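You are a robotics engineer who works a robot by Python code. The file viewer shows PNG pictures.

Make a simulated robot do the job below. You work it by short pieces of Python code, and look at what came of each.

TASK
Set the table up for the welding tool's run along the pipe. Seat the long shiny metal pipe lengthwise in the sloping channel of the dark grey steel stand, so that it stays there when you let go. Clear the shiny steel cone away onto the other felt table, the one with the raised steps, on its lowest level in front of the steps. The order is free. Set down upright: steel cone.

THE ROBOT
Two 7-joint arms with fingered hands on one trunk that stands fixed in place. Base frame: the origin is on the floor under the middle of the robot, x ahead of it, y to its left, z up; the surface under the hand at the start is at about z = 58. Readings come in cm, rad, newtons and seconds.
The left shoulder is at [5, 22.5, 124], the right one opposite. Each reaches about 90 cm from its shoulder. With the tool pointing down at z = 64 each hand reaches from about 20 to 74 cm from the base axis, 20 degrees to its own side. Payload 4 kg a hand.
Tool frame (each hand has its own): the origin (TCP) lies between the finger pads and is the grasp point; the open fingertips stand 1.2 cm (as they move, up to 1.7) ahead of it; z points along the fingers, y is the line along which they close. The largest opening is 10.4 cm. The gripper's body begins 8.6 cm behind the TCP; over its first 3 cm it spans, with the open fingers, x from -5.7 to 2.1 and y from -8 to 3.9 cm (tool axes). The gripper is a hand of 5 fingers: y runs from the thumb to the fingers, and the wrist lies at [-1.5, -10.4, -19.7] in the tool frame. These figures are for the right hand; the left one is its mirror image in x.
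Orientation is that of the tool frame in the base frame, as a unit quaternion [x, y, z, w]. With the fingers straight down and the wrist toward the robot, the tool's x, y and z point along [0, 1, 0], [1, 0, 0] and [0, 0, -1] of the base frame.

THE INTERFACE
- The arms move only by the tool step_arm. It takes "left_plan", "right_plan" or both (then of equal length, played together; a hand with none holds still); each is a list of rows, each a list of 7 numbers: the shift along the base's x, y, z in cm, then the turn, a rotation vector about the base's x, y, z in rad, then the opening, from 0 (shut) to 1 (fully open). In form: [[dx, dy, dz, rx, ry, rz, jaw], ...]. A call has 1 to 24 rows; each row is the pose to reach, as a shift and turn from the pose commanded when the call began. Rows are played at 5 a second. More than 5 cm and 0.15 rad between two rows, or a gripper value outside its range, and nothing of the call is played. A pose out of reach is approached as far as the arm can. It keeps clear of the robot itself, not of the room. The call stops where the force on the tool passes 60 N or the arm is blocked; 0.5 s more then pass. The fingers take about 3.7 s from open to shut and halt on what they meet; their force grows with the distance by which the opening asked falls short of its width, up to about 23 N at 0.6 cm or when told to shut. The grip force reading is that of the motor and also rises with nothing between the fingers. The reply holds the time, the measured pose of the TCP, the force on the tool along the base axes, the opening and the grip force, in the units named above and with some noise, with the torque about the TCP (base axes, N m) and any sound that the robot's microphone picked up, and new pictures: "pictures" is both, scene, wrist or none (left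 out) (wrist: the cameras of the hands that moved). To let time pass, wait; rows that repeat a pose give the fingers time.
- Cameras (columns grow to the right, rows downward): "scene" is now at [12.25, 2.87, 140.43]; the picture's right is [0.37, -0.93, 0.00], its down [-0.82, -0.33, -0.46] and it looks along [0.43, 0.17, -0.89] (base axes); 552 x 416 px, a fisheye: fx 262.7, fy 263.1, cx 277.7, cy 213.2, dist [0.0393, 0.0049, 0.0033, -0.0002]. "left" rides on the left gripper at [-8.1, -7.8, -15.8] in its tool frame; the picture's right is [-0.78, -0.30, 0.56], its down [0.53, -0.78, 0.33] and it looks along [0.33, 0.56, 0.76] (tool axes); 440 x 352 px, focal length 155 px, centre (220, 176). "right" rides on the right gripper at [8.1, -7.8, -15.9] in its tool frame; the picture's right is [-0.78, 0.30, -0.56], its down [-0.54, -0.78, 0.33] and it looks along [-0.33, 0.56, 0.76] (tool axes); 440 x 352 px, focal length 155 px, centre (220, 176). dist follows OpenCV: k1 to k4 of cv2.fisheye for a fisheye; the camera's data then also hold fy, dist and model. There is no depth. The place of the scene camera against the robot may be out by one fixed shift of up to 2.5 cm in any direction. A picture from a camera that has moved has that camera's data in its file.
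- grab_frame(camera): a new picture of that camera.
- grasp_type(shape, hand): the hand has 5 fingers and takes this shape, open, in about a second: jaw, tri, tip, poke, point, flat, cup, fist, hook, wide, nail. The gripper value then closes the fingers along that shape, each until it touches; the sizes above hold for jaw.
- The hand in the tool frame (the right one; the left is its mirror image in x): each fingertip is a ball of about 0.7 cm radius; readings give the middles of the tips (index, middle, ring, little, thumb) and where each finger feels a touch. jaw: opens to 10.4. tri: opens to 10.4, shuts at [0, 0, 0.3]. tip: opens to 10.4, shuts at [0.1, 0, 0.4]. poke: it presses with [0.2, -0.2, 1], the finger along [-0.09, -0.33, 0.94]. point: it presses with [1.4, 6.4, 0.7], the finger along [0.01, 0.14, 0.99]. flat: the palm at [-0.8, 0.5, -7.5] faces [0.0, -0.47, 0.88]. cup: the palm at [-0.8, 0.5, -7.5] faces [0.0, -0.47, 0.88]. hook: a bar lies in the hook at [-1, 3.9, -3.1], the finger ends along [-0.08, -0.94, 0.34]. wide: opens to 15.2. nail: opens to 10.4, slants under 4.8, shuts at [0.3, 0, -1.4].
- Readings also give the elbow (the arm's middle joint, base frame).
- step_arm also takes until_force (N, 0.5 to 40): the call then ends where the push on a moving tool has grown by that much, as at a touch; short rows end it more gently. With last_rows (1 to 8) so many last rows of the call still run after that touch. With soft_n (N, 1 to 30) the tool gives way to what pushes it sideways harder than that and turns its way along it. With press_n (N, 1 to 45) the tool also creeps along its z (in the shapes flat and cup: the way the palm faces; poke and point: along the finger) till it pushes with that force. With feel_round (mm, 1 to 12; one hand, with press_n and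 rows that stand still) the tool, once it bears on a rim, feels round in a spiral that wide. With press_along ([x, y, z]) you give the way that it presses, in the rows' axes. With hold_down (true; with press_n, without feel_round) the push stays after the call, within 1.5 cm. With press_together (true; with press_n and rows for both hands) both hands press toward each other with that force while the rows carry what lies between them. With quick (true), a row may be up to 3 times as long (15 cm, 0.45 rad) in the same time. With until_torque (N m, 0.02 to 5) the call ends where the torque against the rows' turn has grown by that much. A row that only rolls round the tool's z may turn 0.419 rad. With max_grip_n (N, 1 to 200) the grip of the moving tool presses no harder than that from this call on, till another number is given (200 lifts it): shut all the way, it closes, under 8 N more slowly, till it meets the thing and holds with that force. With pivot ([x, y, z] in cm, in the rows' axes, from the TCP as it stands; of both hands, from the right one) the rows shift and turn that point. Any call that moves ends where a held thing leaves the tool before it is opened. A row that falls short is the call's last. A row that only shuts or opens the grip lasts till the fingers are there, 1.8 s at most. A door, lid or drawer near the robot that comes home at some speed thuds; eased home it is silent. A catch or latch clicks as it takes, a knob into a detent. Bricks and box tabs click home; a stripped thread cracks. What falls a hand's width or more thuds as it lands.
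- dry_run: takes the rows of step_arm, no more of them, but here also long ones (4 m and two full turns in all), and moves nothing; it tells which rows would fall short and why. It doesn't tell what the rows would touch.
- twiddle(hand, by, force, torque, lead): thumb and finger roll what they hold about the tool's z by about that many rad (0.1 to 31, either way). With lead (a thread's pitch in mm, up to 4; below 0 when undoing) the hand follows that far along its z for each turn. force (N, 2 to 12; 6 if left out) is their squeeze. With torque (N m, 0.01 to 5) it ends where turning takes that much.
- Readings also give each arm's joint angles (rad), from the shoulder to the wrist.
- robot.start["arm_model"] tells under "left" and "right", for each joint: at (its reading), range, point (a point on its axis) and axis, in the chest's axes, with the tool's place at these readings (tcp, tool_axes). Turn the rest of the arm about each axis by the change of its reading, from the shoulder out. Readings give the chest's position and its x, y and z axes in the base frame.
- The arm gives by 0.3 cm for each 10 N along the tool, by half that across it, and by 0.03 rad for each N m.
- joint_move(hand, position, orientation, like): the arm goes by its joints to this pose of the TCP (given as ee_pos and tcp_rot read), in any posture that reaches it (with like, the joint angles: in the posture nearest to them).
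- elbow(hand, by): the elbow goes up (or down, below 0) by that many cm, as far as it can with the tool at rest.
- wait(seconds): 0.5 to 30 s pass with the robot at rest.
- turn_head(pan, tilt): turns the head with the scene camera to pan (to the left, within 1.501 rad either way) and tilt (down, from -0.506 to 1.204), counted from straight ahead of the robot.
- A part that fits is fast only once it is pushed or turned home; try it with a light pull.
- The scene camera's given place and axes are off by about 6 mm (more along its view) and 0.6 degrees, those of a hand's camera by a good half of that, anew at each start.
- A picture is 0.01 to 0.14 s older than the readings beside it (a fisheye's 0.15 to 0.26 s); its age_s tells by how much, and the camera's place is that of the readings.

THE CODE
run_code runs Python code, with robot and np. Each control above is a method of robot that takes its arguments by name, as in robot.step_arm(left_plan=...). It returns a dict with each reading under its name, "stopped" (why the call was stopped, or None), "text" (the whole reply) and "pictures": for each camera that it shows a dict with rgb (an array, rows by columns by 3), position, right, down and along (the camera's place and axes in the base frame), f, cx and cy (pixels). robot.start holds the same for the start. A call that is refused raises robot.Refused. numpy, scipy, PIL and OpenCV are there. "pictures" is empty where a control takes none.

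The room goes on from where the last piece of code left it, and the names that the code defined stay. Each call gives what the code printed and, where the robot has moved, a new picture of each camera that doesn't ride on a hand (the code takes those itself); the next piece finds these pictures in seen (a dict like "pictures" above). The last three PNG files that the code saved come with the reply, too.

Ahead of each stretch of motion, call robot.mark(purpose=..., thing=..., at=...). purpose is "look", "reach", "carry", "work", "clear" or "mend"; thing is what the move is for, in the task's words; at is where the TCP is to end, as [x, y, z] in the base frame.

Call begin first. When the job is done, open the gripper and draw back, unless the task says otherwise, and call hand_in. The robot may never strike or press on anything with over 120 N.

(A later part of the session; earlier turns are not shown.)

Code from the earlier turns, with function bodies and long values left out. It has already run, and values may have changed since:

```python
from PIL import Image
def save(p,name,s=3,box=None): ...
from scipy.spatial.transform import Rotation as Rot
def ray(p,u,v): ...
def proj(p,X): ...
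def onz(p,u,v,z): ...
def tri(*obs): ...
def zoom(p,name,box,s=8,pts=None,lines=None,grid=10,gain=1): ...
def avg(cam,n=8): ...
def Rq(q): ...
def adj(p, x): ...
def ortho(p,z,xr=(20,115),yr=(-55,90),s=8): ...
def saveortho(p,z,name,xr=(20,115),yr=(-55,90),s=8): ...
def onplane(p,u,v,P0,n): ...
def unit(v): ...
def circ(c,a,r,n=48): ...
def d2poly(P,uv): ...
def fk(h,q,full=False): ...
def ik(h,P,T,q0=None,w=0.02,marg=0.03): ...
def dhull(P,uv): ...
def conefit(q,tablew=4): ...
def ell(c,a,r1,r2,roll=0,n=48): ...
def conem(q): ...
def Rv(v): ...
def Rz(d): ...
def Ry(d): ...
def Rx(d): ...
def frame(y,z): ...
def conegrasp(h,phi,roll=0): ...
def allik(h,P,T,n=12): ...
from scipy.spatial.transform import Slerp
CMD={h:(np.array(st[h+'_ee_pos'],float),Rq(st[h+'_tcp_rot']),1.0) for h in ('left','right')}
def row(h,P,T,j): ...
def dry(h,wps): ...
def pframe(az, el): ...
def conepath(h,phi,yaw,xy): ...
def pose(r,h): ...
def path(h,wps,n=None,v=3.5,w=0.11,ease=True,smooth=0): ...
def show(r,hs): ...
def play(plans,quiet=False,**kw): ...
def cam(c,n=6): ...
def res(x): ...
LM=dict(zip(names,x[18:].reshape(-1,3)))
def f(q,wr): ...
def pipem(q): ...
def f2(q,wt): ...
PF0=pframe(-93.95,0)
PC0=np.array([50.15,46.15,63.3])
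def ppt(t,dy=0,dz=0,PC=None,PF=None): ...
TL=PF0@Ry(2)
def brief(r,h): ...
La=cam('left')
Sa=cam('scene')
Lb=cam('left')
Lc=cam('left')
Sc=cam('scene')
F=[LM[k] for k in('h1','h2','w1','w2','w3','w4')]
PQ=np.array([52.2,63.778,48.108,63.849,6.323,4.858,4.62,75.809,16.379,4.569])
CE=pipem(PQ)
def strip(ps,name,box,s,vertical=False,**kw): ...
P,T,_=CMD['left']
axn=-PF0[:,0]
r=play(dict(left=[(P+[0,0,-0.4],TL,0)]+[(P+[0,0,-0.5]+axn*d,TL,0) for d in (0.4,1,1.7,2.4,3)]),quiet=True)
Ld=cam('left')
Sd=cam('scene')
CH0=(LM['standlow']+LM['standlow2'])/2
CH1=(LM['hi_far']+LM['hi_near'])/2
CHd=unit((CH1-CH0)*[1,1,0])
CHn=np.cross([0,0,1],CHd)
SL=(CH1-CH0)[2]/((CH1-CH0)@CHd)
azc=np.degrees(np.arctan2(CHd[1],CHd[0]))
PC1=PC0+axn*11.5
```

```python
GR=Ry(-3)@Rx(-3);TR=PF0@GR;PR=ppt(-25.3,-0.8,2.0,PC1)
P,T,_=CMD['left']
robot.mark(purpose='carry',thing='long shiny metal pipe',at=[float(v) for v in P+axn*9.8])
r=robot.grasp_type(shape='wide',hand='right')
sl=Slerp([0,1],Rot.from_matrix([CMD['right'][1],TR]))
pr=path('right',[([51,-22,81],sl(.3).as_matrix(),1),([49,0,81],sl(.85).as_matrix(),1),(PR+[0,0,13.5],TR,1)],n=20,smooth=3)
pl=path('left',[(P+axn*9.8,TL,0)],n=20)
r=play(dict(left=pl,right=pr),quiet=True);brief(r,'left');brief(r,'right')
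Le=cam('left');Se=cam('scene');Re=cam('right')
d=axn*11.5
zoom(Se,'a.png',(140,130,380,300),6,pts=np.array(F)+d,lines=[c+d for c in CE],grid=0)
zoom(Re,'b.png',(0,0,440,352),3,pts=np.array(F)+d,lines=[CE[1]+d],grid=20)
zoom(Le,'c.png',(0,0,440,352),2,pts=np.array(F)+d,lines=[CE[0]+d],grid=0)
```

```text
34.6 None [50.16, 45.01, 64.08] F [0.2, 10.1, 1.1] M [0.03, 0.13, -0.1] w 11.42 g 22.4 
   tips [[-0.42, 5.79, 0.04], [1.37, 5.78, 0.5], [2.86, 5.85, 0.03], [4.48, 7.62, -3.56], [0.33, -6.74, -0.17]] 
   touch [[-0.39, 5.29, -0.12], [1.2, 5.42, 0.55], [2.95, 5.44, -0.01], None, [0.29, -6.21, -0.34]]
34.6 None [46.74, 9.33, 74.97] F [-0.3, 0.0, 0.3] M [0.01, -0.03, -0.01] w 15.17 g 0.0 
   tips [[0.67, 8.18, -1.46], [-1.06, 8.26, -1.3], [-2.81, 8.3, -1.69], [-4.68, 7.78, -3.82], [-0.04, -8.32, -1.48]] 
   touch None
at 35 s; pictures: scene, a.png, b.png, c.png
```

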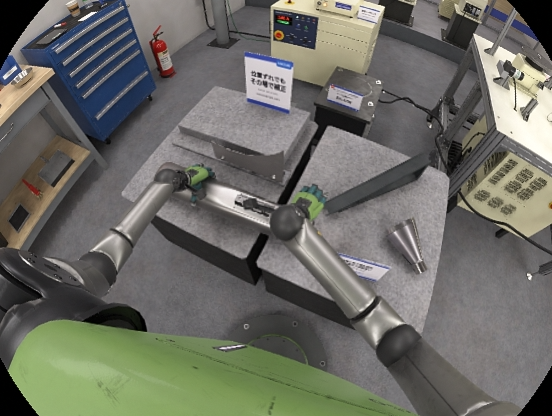

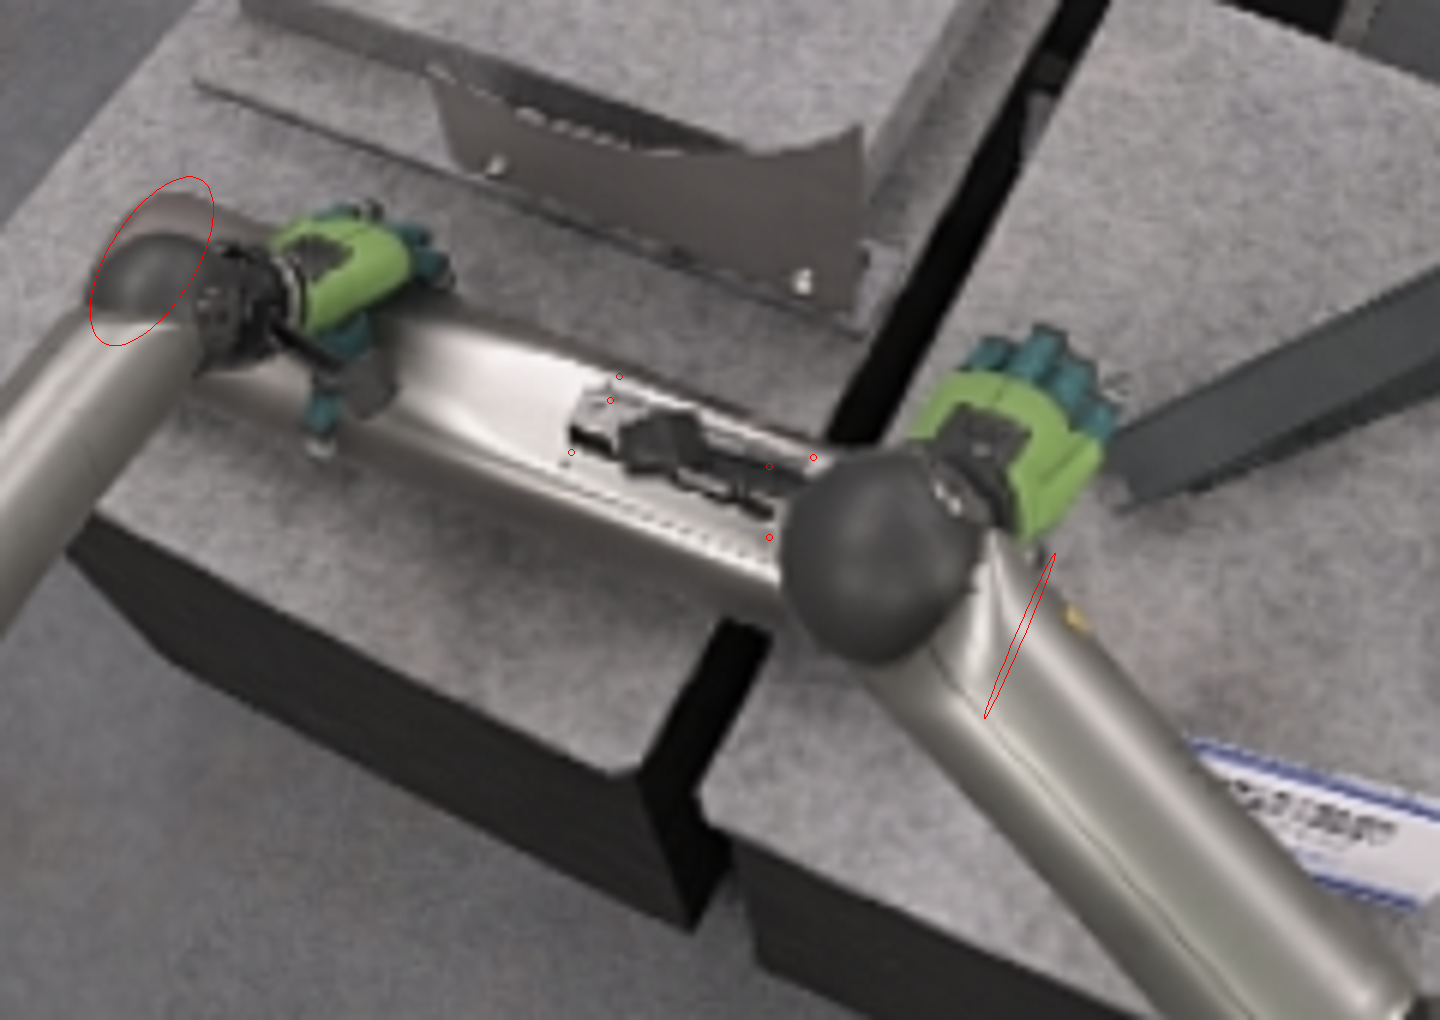

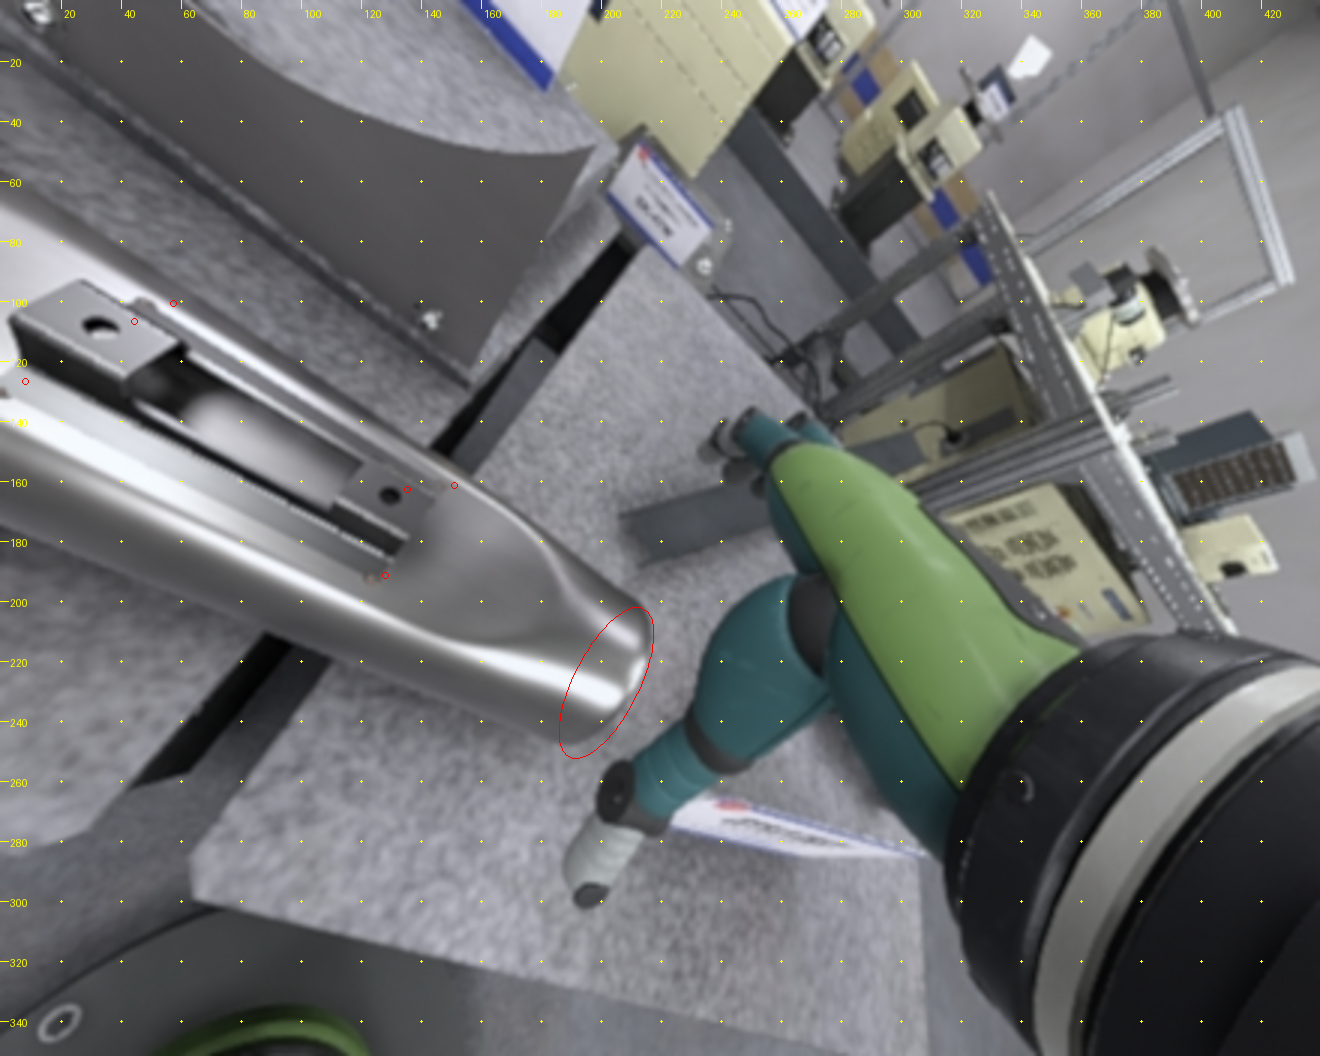

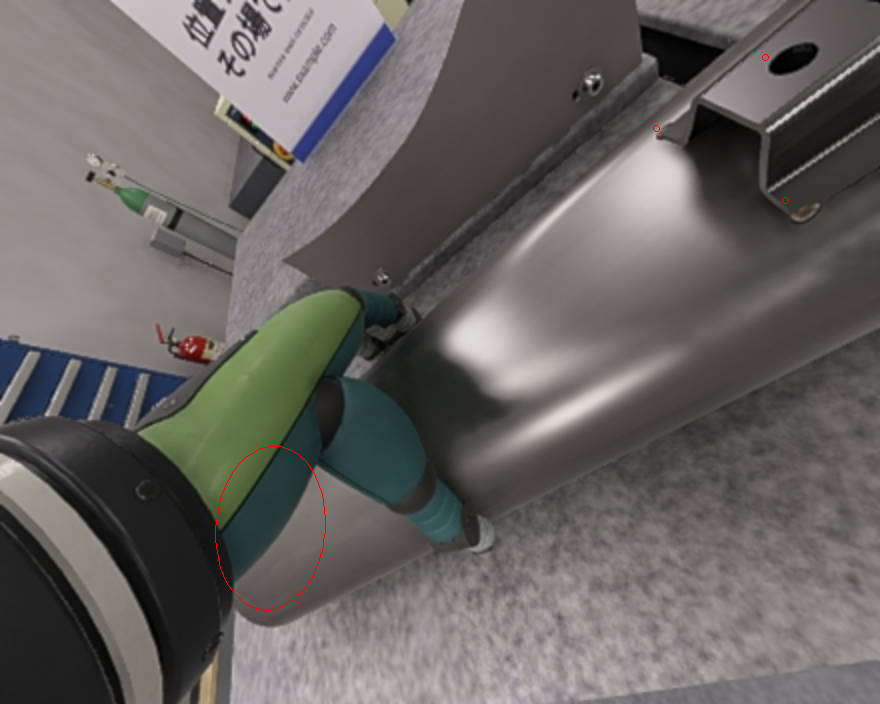

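```python
sil2=[(Re,180,243.5),(Re,140,229),(Re,110,218),(Re,200,193),(Re,208,200)]
for p,u,v in sil2: print(onz(p,u,v,63.2))
print(Re['position'])
PR=np.array([46.95,10.1,60.8])
robot.mark(purpose='reach',thing='long shiny metal pipe',at=[float(v) for v in PR])
r=play(dict(right=path('right',[(PR+[0,0,3],TR,1)],v=2.6)),quiet=True)
r=play(dict(right=path('right',[(PR,TR,1)],v=0.5,ease=False)),until_force=4,quiet=True);brief(r,'right')
Rf=cam('right');save(Rf,'a.png',3)
```

```text
[43.22   7.441 63.2  ]
[43.158 14.345 63.2  ]
[43.134 18.611 63.2  ]
[53.443  6.902 63.2  ]
[52.924  4.634 63.2  ]
[38.713 18.87  89.772]
37.6 stopped in row 6 (right hand): the force on the tool changed by as much as was asked; the commanded pose now lies on the row's line, as far along as the tool got [47.02, 10.11, 62.24] F [1.5, -0.5, 2.2] M [0.05, 0.0, -0.02] w 15.16 g 0.2 
   tips [[0.65, 8.09, -1.4], [-1.06, 8.26, -1.3], [-2.81, 8.3, -1.69], [-4.68, 7.78, -3.82], [-0.04, -8.32, -1.48]] 
   touch [[0.96, 4.42, -5.74], None, None, None, None]
at 38 s; pictures: scene, a.png
```

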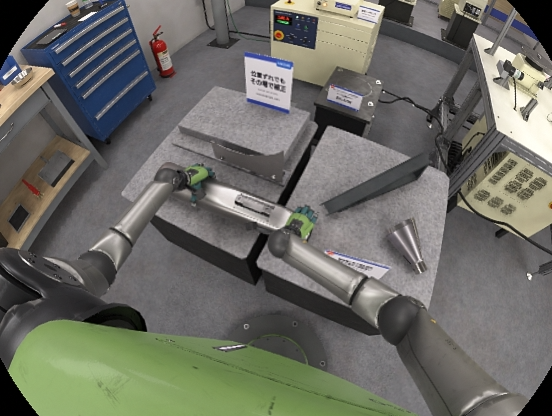

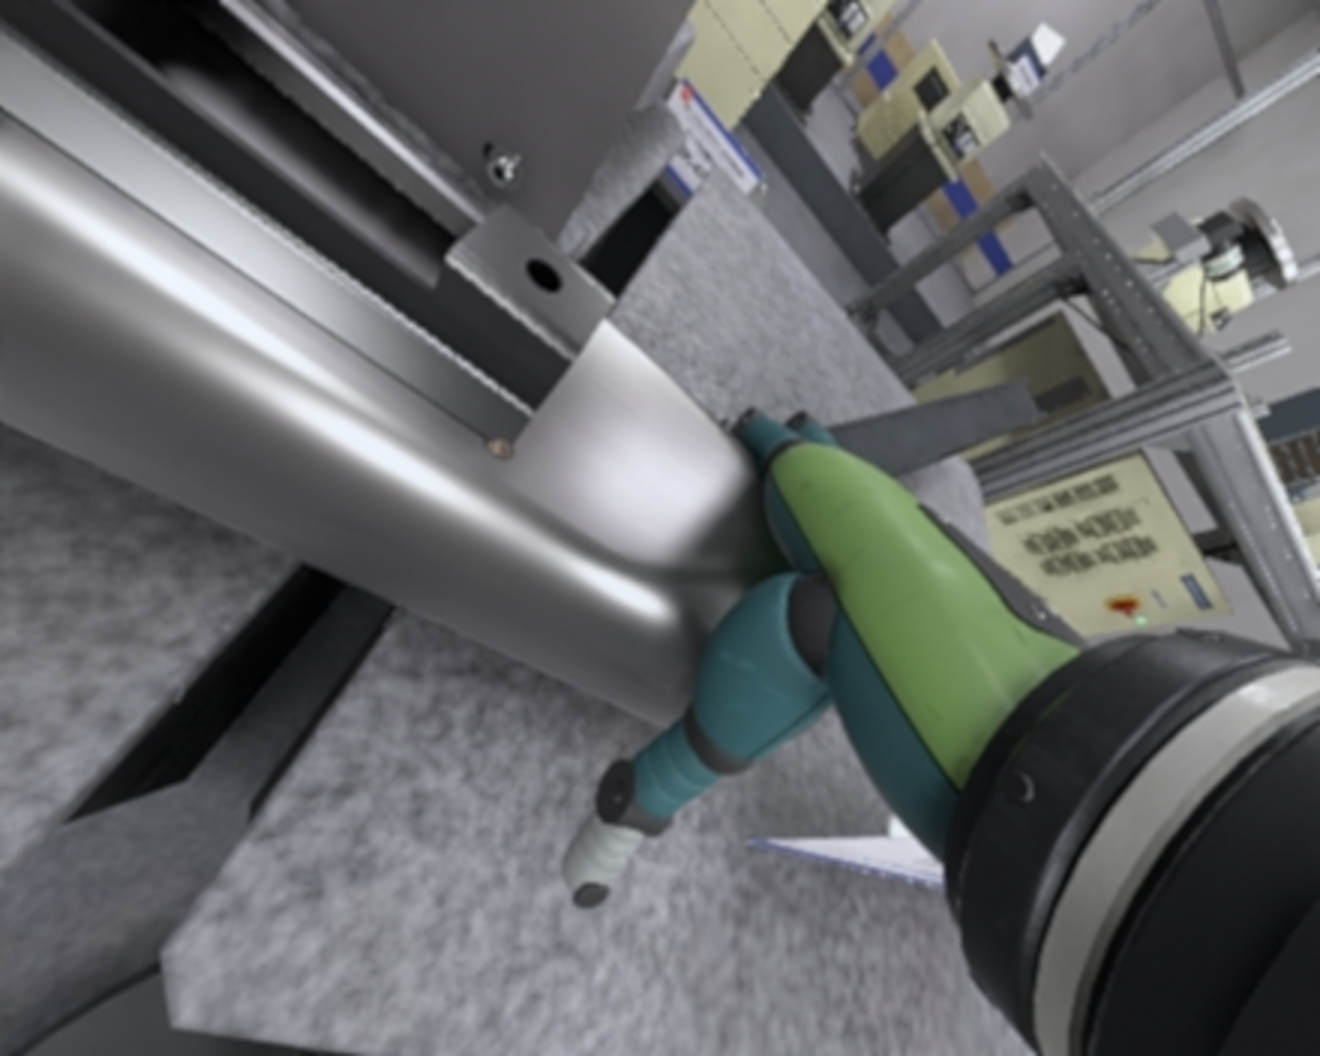

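```python
P,T,_=CMD['right'];CMD['right']=(P,TR,1)
Pg=P+[0.25,-0.5,0.1]
r=play(dict(right=[(Pg,TR,0.97),(Pg,TR,0),(Pg,TR,0)]),quiet=True);brief(r,'right');brief(r,'left')
Rf=cam('right');save(Rf,'a.png',3)
```

```text
39.4 None [47.15, 9.6, 62.27] F [1.17, -0.02, 1.08] M [0.04, 0.02, -0.01] w 14.43 g 4.9 
   tips [[0.56, 7.69, -1.07], [-1.06, 7.81, -1.04], [-2.7, 7.47, -0.87], [-4.27, 7.12, -2.97], [0.06, -7.54, -0.72]] 
   touch [[0.94, 4.26, -5.54], None, None, None, [-0.27, -3.25, -4.78]]
39.4 None [50.31, 45.11, 64.04] F [-2.35, 2.23, -2.45] M [0.0, 0.13, -0.18] w 11.49 g 23.2 
   tips [[-0.47, 5.87, 0.15], [1.14, 5.78, 0.51], [2.86, 5.85, 0.03], [4.52, 7.74, -3.72], [0.13, -6.73, -0.23]] 
   touch [[-0.52, 5.31, -0.1], [1.24, 5.35, 0.54], [2.89, 5.34, -0.04], None, [0.08, -6.14, -0.22]]
at 39 s; pictures: scene, a.png
```

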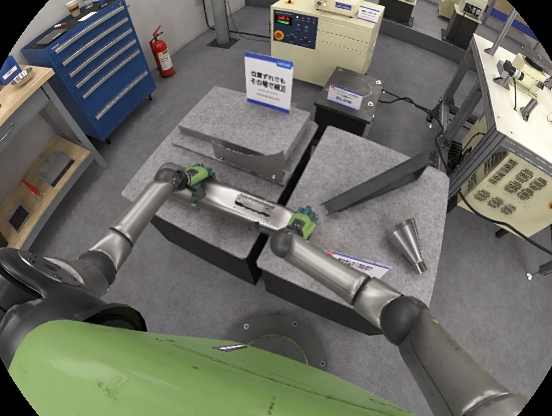

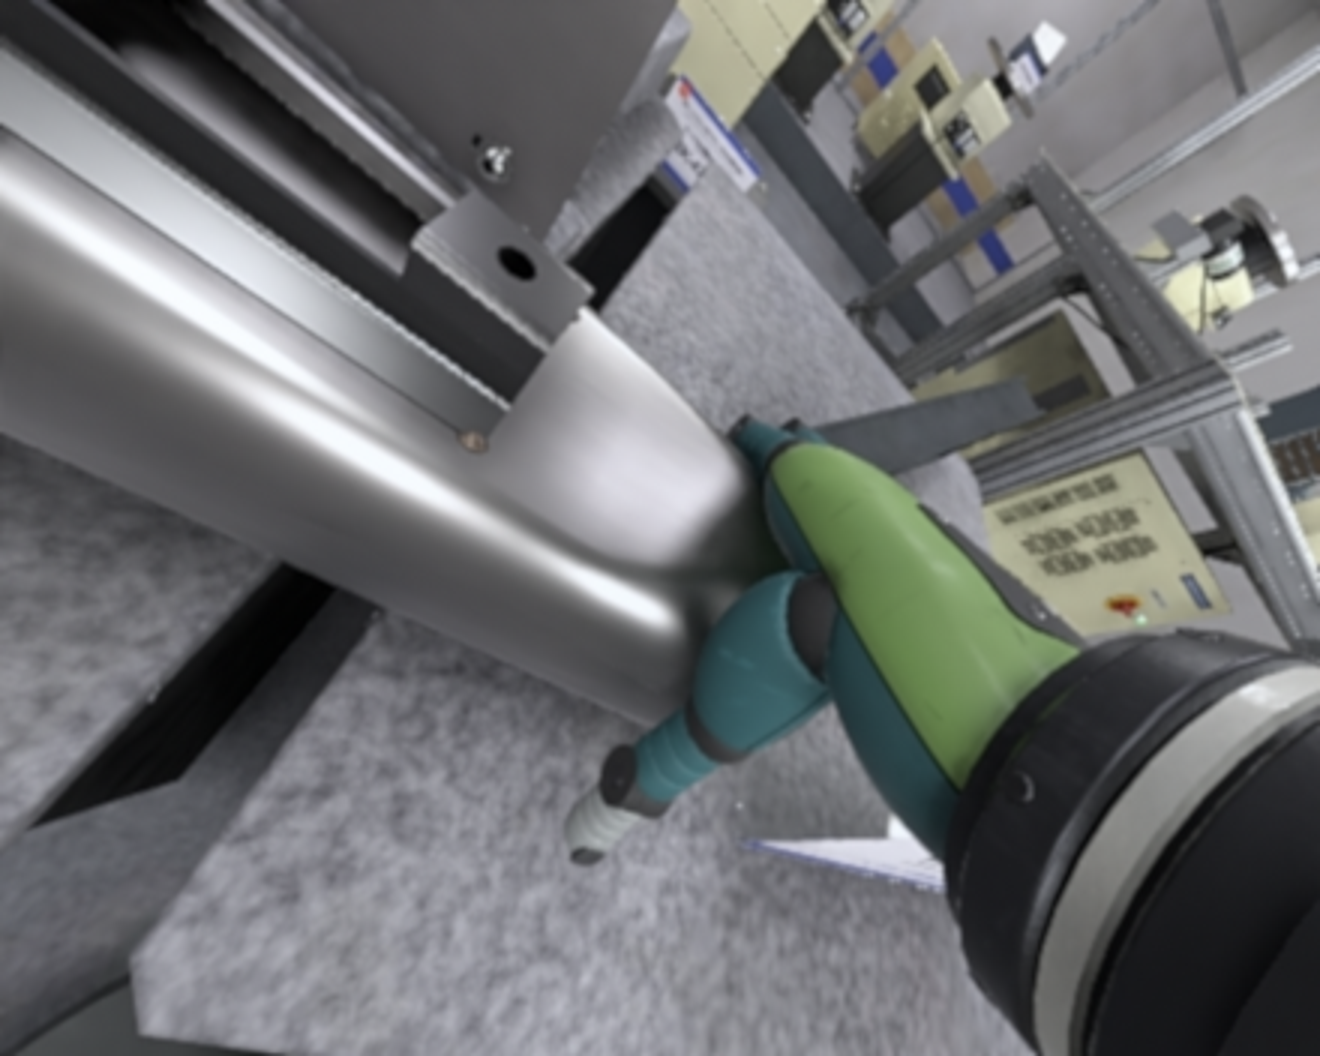

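```python
P,T,_=CMD['right']
r=play(dict(right=[(P+[0,0,0.05*k],TR,0) for k in range(1,9)]),quiet=True);brief(r,'right')
r=robot.wait(seconds=0.8);brief(r,'right')
```

```text
41.1 stopped in row 5 (right hand): the held thing left the tool; the commanded pose is now the measured one [47.18, 9.57, 62.61] F [3.4, 0.0, 1.5] M [0.05, 0.09, -0.02] w 13.01 g 4.8 
   tips [[0.6, 7.1, -0.49], [-1.13, 7.21, -0.48], [-2.72, 6.84, -0.46], [-4.23, 6.77, -2.78], [0.08, -6.81, -0.42]] 
   touch [[1.0, 4.27, -5.26], None, None, None, None]
41.9 None [47.23, 9.58, 62.65] F [4.0, 0.29, 2.32] M [0.04, 0.09, -0.04] w 12.81 g 4.7 
   tips [[0.47, 6.98, -0.49], [-1.06, 7.02, -0.31], [-2.71, 6.73, -0.48], [-4.23, 6.77, -2.78], [-0.02, -6.62, -0.28]] 
   touch [[0.98, 4.24, -5.25], None, None, None, None]
at 42 s; pictures: scene
```

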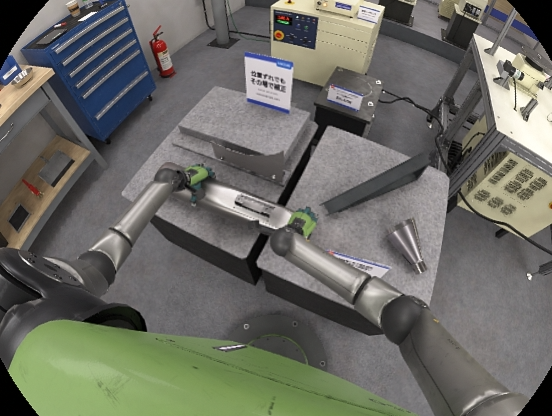

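```python
P,T,_=CMD['right'];CMD['right']=(P,T,0)
r=play(dict(right=[(P+np.array([0.4,-0.2,0.1])*k/4,TR,0) for k in range(1,5)]),quiet=True);brief(r,'right')
r=robot.wait(seconds=1.0);brief(r,'right')
```

```text
43.1 None [47.56, 9.32, 62.69] F [-1.6, -1.3, 2.5] M [0.06, -0.02, 0.04] w 12.48 g 5.0 
   tips [[0.59, 6.56, -0.38], [-1.18, 6.86, -0.18], [-2.67, 6.48, -0.19], [-4.23, 6.77, -2.78], [-0.01, -6.36, -0.2]] 
   touch [[1.0, 4.09, -5.07], None, None, None, [0.26, -3.61, -4.8]]
44.1 None [47.74, 9.36, 62.74] F [0.22, -0.75, 2.91] M [0.06, -0.01, 0.0] w 11.82 g 5.0 
   tips [[0.54, 6.67, -0.22], [-1.08, 6.6, -0.02], [-2.82, 6.26, -0.12], [-4.23, 6.77, -2.78], [-0.03, -6.16, -0.1]] 
   touch [[1.0, 3.98, -4.92], None, None, None, [0.34, -3.73, -4.75]]
at 44 s; pictures: scene
```

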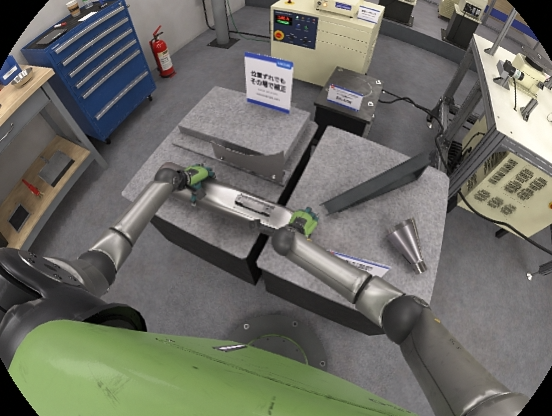

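```python
P,T,_=CMD['right']
r=play(dict(right=[(P+np.array([0,0,0.4])*k/4,TR,0) for k in range(1,5)]),quiet=True);brief(r,'right')
r=robot.wait(seconds=1.0);brief(r,'right')
```

```text
45.4 None [47.5, 9.27, 63.02] F [3.2, -0.8, 1.2] M [0.0, 0.06, 0.01] w 11.68 g 5.1 
   tips [[0.65, 6.46, -0.02], [-1.2, 6.56, 0.04], [-2.84, 6.14, 0.0], [-4.23, 6.77, -2.78], [-0.01, -5.89, 0.09]] 
   touch [[0.88, 4.04, -4.41], None, None, None, None]
46.4 None [47.54, 9.27, 63.05] F [2.67, -0.21, 0.87] M [0.0, 0.03, -0.02] w 11.65 g 4.7 
   tips [[0.64, 6.29, 0.03], [-1.08, 6.44, -0.05], [-2.76, 6.01, 0.09], [-4.23, 6.77, -2.78], [-0.03, -5.82, -0.01]] 
   touch [[0.89, 4.09, -4.36], None, None, None, None]
at 46 s; pictures: scene
```

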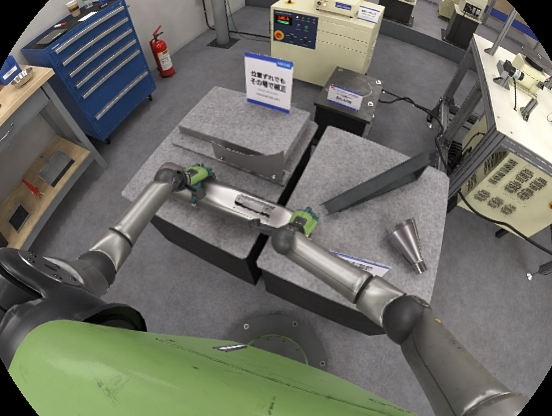

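```python
P,T,_=CMD['right']
r=play(dict(right=[(P+np.array([0.35,0,0.2])*k/3,TR,0) for k in range(1,4)]),quiet=True);brief(r,'right')
r=robot.wait(seconds=1.0);brief(r,'right');brief(r,'left')
Rf=cam('right');save(Rf,'a.png',3)
```

```text
48.8 stopped in row 1 (right hand): the held thing left the tool; the commanded pose is now the measured one [47.63, 9.24, 63.15] F [1.4, -0.3, 0.0] M [0.01, 0.09, -0.05] w 11.62 g 4.7 
   tips [[0.64, 6.29, 0.03], [-1.08, 6.44, -0.05], [-2.76, 6.01, 0.09], [-4.23, 6.77, -2.78], [-0.03, -5.82, -0.01]] 
   touch [[0.82, 4.1, -4.3], None, None, None, None]
49.8 None [47.66, 9.24, 63.16] F [1.83, -0.17, 0.53] M [0.01, 0.06, 0.01] w 11.62 g 5.3 
   tips [[0.58, 6.21, -0.01], [-1.08, 6.44, -0.05], [-2.76, 6.01, 0.09], [-4.23, 6.77, -2.78], [-0.03, -5.82, -0.01]] 
   touch [[0.9, 4.12, -4.34], None, None, None, None]
49.8 None [50.18, 45.19, 64.14] F [-1.09, 1.31, 0.24] M [-0.03, 0.05, -0.06] w 11.52 g 23.1 
   tips [[-0.47, 5.87, 0.15], [1.09, 5.85, 0.44], [2.79, 5.93, -0.07], [4.49, 7.61, -3.56], [0.02, -6.57, -0.22]] 
   touch [[-0.44, 5.36, -0.09], [1.17, 5.42, 0.51], [2.82, 5.43, 0.02], None, [0.14, -6.13, -0.07]]
at 50 s; pictures: scene, a.png
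```

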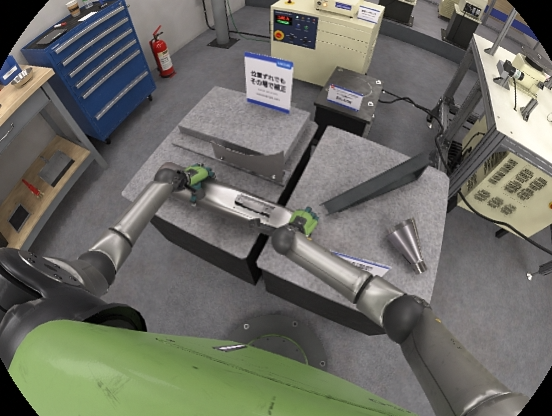

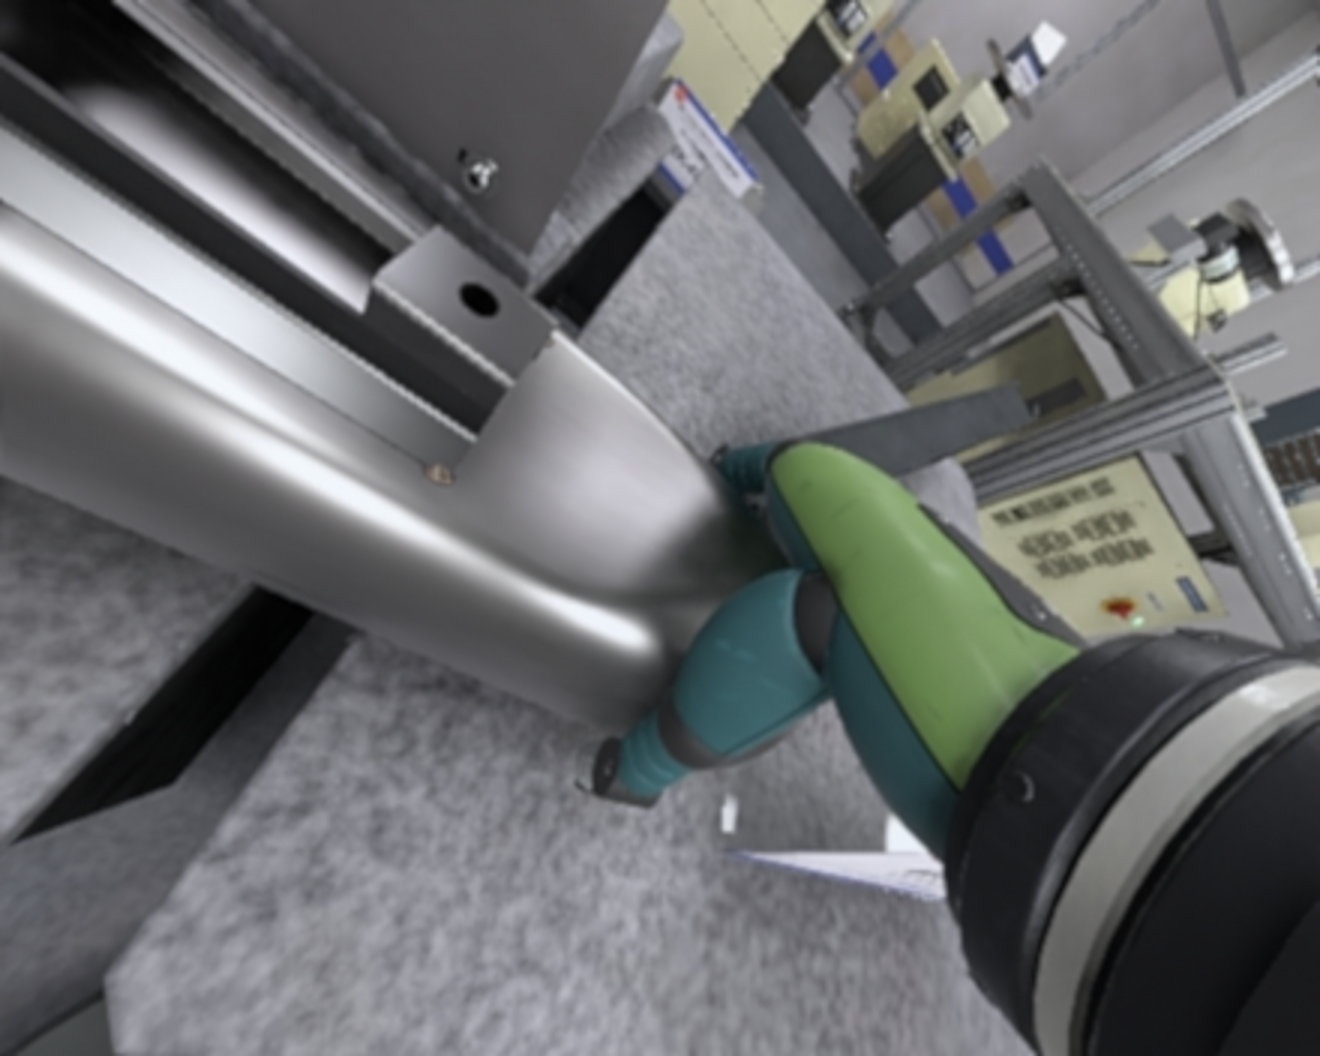

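```python
P,T,_=CMD['right'];CMD['right']=(P,T,0)
Pg=P+[0.2,0,0.1]
r=play(dict(right=[(P,T,0.81),(Pg,TR,0.81),(Pg,TR,0),(Pg,TR,0)]),quiet=True);brief(r,'right')
r=robot.wait(seconds=0.8);brief(r,'right')
```

```text
55.0 None [48.06, 9.23, 63.46] F [1.97, -1.63, 5.31] M [0.08, 0.12, 0.23] w 8.83 g 22.8 
   tips [[0.53, 5.63, 0.26], [-1.16, 5.0, 0.43], [-2.79, 5.05, 0.04], [-4.28, 4.86, -1.49], [-0.07, -5.71, 0.17]] 
   touch [[0.81, 4.42, -2.6], [-1.12, 4.76, 0.48], [-2.83, 4.55, 0.01], None, [0.1, -4.94, -2.54]]
55.8 None [48.01, 9.19, 63.47] F [-0.62, -3.36, 6.68] M [0.15, 0.14, 0.27] w 8.9 g 23.2 
   tips [[0.62, 5.67, 0.29], [-1.16, 5.0, 0.43], [-2.79, 5.05, 0.04], [-4.37, 4.67, -1.4], [0.1, -5.72, 0.13]] 
   touch [[0.87, 4.51, -2.57], [-1.08, 4.75, 0.42], [-2.89, 4.72, 0.05], [-3.88, 3.89, -3.0], [0.27, -4.76, -2.47]]
at 56 s; pictures: scene
```

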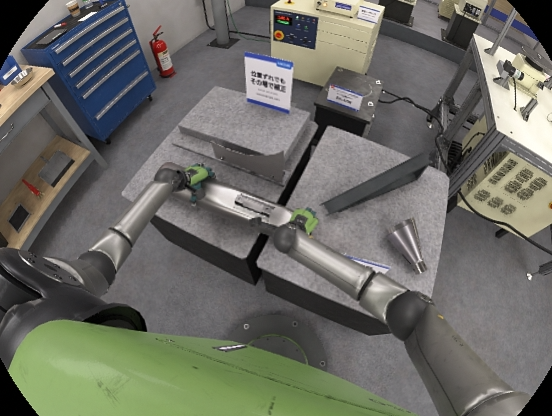

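```python
Ra=cam('right')
robot.mark(purpose='carry',thing='long shiny metal pipe',at=[70.0,-6.5,69.0])
P,T,_=CMD['right'];Pl,Tl,_=CMD['left']
zs=(0.3,0.6,0.9,1.2)
r=play(dict(right=[(P+[0.1,0,z],TR,0) for z in zs],left=[(Pl+[0,0.2*z,0.5*z],Tl,0) for z in zs]),quiet=True);brief(r,'right');brief(r,'left')
Rb=cam('right');strip([Ra,Rb],'a.png',(100,60,260,280),4)
print(Ra['position'],Rb['position'])
```

```text
57.1 None [47.98, 9.32, 64.1] F [-1.5, 1.4, -9.4] M [0.09, -0.19, 0.31] w 8.85 g 23.2 
   tips [[0.6, 5.55, 0.35], [-1.16, 5.0, 0.43], [-2.68, 5.1, -0.04], [-4.27, 4.63, -1.46], [0.2, -5.64, 0.16]] 
   touch [[0.81, 4.49, -2.4], [-1.11, 4.67, 0.48], [-2.7, 4.75, -0.02], [-3.91, 3.8, -3.02], [0.21, -4.79, -2.42]]
57.1 None [50.04, 45.38, 64.52] F [2.5, -2.3, -7.0] M [-0.02, 0.13, -0.12] w 11.49 g 23.1 
   tips [[-0.61, 5.91, 0.08], [1.08, 5.87, 0.53], [2.66, 5.9, 0.03], [4.49, 7.61, -3.56], [-0.1, -6.61, -0.21]] 
   touch [[-0.66, 5.39, 0.09], [1.07, 5.47, 0.47], [2.71, 5.45, 0.15], None, [0.01, -6.09, -0.14]]
[39.863 18.611 78.302] [39.913 18.561 79.062]
at 57 s; pictures: scene, a.png
```

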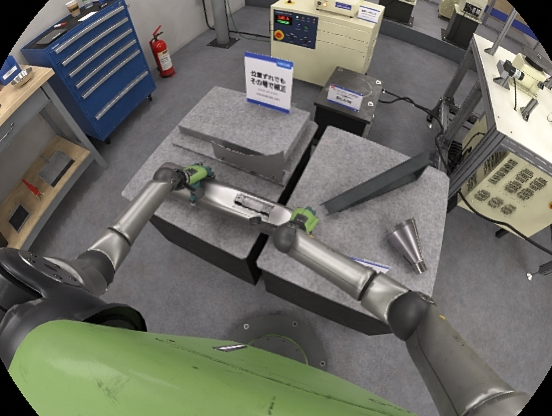

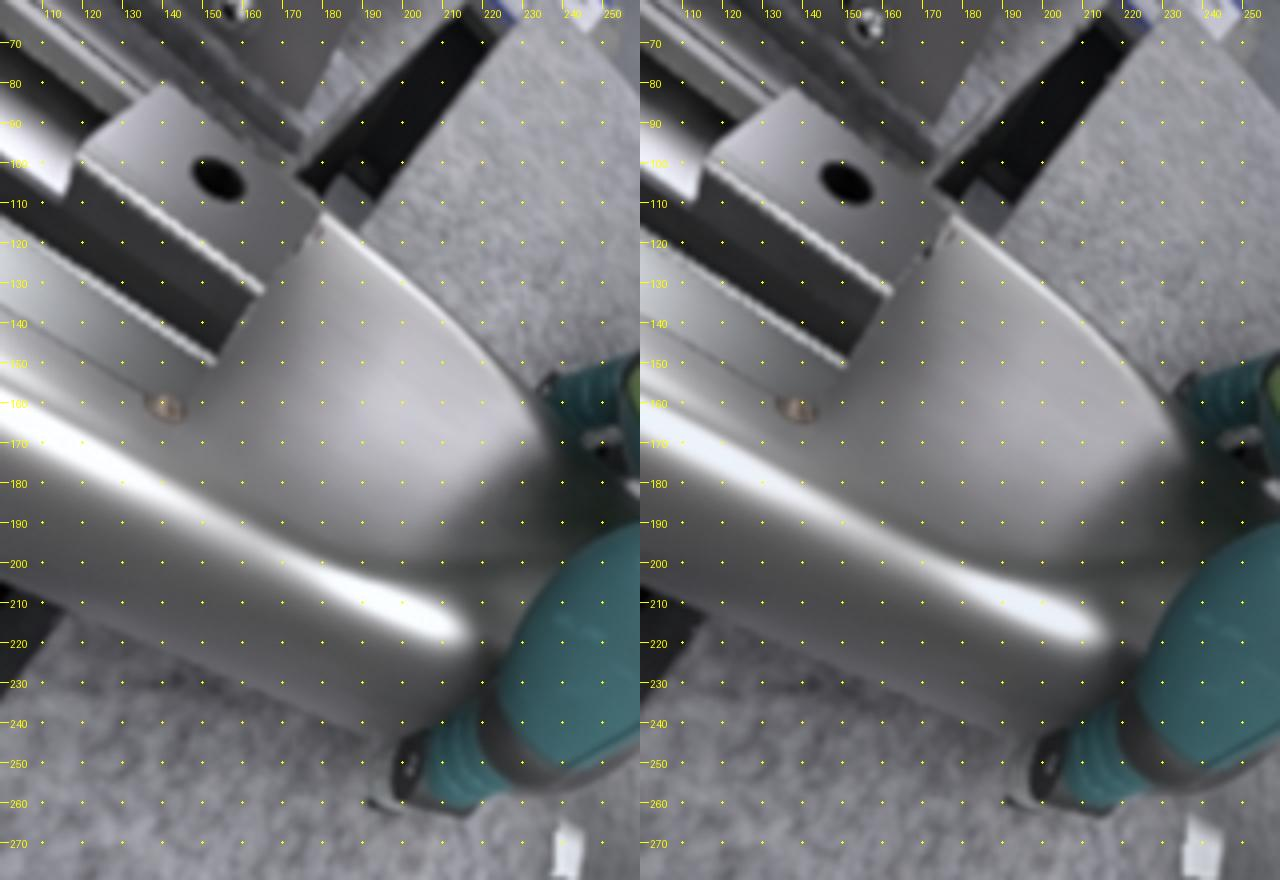

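```python
def pipepose(B,psi):
    B=np.array(B,float);d=np.array([np.cos(np.radians(psi)),np.sin(np.radians(psi))])
    # front edge of left table: x = 34 + 0.068*(y-23)
    k=(B[0]-34.3-0.068*(B[1]-23))/max(d[0]-0.068*d[1],1e-3)
    L_=min(59.3,k);return B,pframe(psi,np.degrees(np.arctan2(B[2]-58,L_)))
B0,F0=pipepose([47.6,5.4,58.55],-93.1)
REL={h:(F0.T@(CMD[h][0]-B0),F0.T@CMD[h][1]) for h in CMD}
def hands(B,psi):
    B,F_=pipepose(B,psi);return {h:(B+F_@REL[h][0],F_@REL[h][1],0) for h in REL}
from scipy.interpolate import PchipInterpolator
Bend=CH0+CHd*18.5;Bend[2]=CH0[2]+SL*18.5+1.0
KEY=PchipInterpolator([0,0.2,0.62,1],np.array([[47.6,5.4,58.55,-93.1],[49,5.2,61.6,-91.5],[63.3,0.2,63.2,-69],[*Bend,azc]]))
W=[hands(KEY(u)[:3],KEY(u)[3]) for u in np.linspace(0.05,1,20)]
r=robot.dry_run(**{h+'_plan':[row(h,*w[h]) for w in W] for h in REL});print(r['text'])
for w in W[3::4]: print(w['left'][0],w['right'][0])
W=[hands(KEY(u)[:3],KEY(u)[3]) for u in np.linspace(0.025,0.2,7)]
r=play({h:[w[h] for w in W] for h in REL},quiet=True);brief(r,'right');brief(r,'left')
Rc=cam('right');strip([Rb,Rc],'a.png',(100,60,260,280),4)
Lf=cam('left');strip([Le,Lf],'b.png',(100,0,440,330),2,grid=0)
```

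```text
every row is in reach
left fingertips at the last pose, as now bent (base frame): [[50.4, 23.7, 66.6], [49.2, 24.9, 66.1], [48.1, 26.1, 66.5], [47.9, 28.8, 69.9], [40.8, 15.6, 66.8]]
right fingertips at the last pose, as now bent (base frame): [[73.5, -1.5, 70.7], [74.3, -3.1, 70.9], [75.3, -4.2, 71.6], [75.8, -5.6, 73.2], [65.7, -9.7, 70.3]]
[50.181 44.629 65.27 ] [49.23   9.345 67.294]
[50.262 42.829 65.563] [54.41   7.811 68.101]
[49.425 37.759 65.78 ] [61.35   4.605 68.697]
[47.576 30.2   66.144] [66.005  0.239 69.693]
[45.352 19.255 66.181] [69.765 -5.879 70.891]
59.0 None [49.24, 9.42, 66.9] F [-1.4, -0.1, -9.1] M [0.07, -0.16, 0.18] w 9.02 g 23.5 
   tips [[0.55, 5.59, 0.46], [-0.99, 4.95, 0.56], [-2.74, 4.99, 0.07], [-4.36, 4.55, -1.23], [0.12, -5.86, 0.05]] 
   touch [[0.75, 4.35, -2.44], [-1.03, 4.56, 0.51], [-2.7, 4.53, 0.12], [-3.7, 3.75, -2.76], [0.2, -4.85, -2.3]]
59.0 None [50.5, 45.37, 65.48] F [1.6, 0.2, -5.6] M [-0.01, 0.13, 0.06] w 11.49 g 22.7 
   tips [[-0.61, 5.91, 0.08], [1.08, 5.87, 0.53], [2.66, 5.9, 0.03], [4.49, 7.61, -3.56], [0.04, -6.52, -0.26]] 
   touch [[-0.6, 5.35, 0.24], [1.08, 5.45, 0.37], [2.75, 5.39, 0.22], None, [0.09, -6.04, -0.01]]
at 59 s; pictures: scene, a.png, b.png
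```

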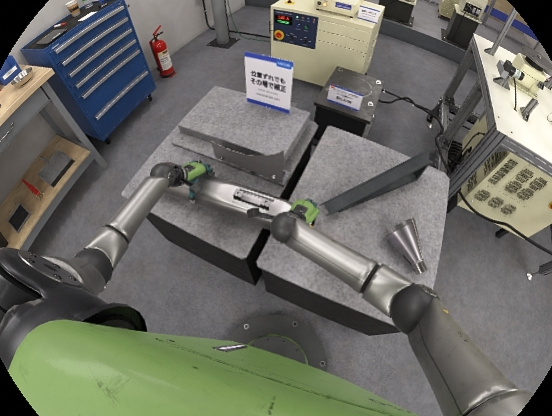

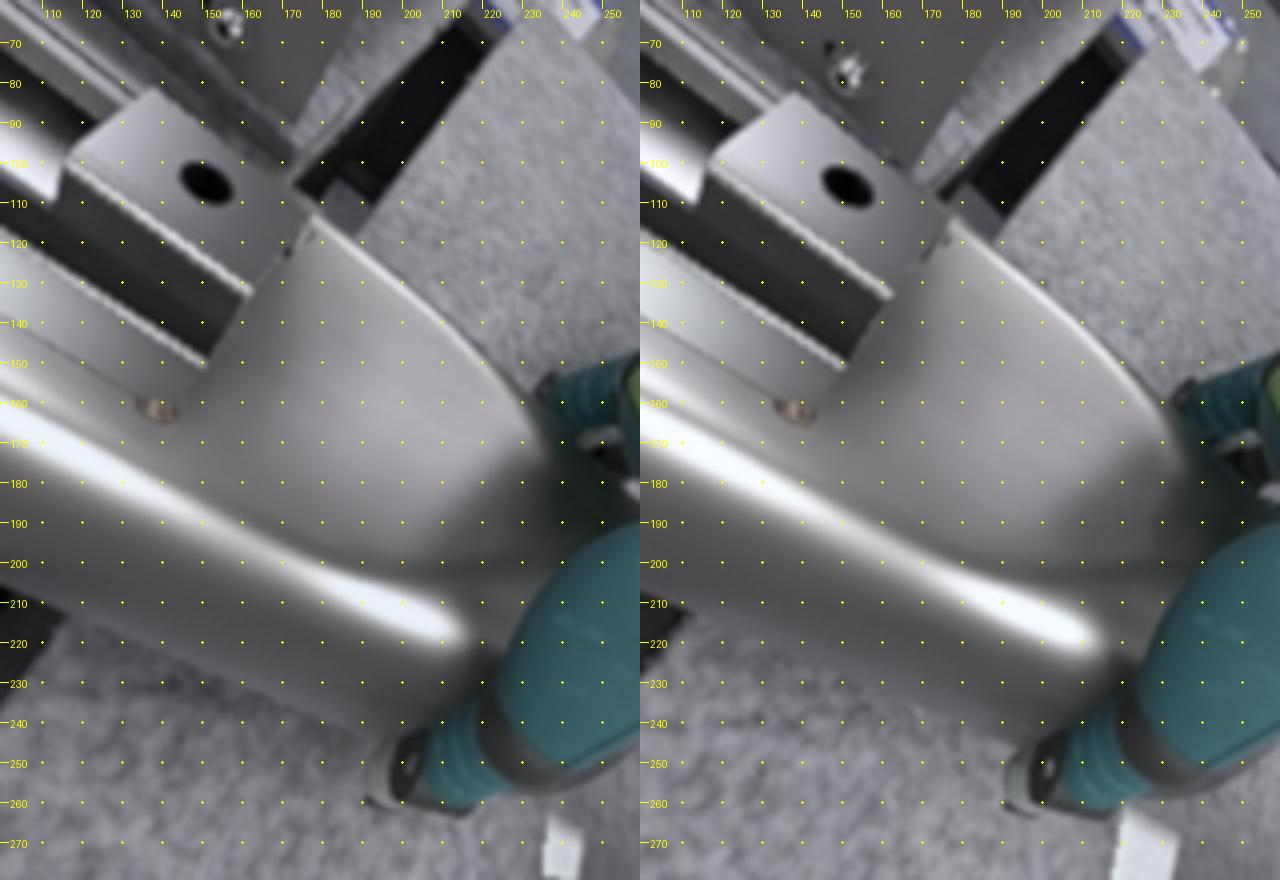

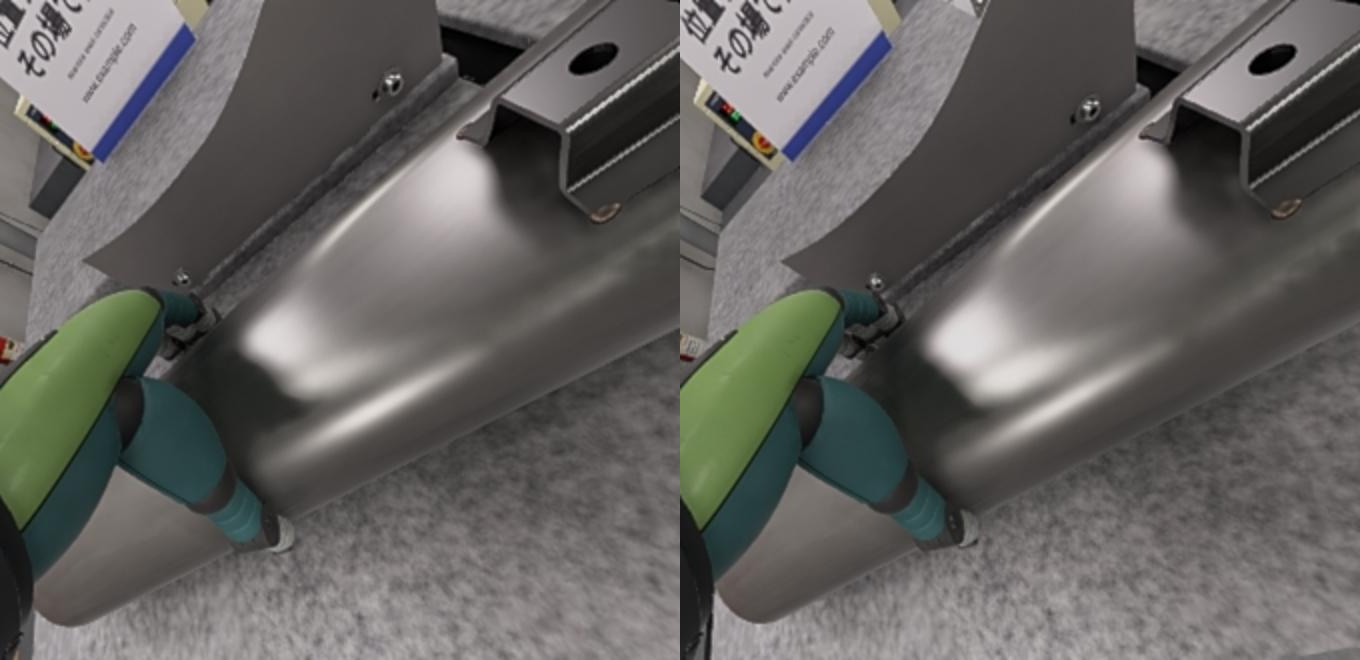

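```python
def ease(n): u=np.arange(1,n+1)/n; return 0.5*u+0.5*(3*u**2-2*u**3)
W=[hands(KEY(u)[:3],KEY(u)[3]) for u in 0.2+0.48*ease(18)]
r=play({h:[w[h] for w in W] for h in REL},quiet=True);brief(r,'right');brief(r,'left')
Rd=cam('right');strip([Rc,Rd],'a.png',(60,40,340,300),3,grid=0)
Lg=cam('left');strip([Lf,Lg],'b.png',(100,0,440,330),2,grid=0)
zoom(cam('scene'),'c.png',(140,120,450,310),5,grid=0)
```

```text
62.9 None [63.39, 3.22, 68.9] F [-1.1, -0.7, -10.2] M [0.11, -0.12, 0.08] w 9.02 g 22.8 
   tips [[0.62, 5.36, 0.43], [-1.09, 4.94, 0.48], [-2.7, 4.87, 0.03], [-4.17, 4.8, -1.54], [0.01, -5.85, 0.08]] 
   touch [[0.69, 4.31, -1.61], [-1.02, 4.5, 0.49], [-2.65, 4.41, 0.26], None, [0.06, -5.21, -0.43]]
62.9 None [49.15, 36.35, 66.14] F [2.3, 3.3, -4.6] M [0.01, -0.03, -0.26] w 11.54 g 22.8 
   tips [[-0.48, 5.78, -0.03], [1.08, 5.87, 0.53], [2.66, 5.9, 0.03], [4.49, 7.61, -3.56], [0.04, -6.52, -0.26]] 
   touch [[-0.47, 5.38, 0.16], [1.11, 5.41, 0.43], [2.7, 5.41, 0.17], None, [0.12, -6.01, -0.14]]
at 63 s; pictures: scene, a.png, b.png, c.png
```

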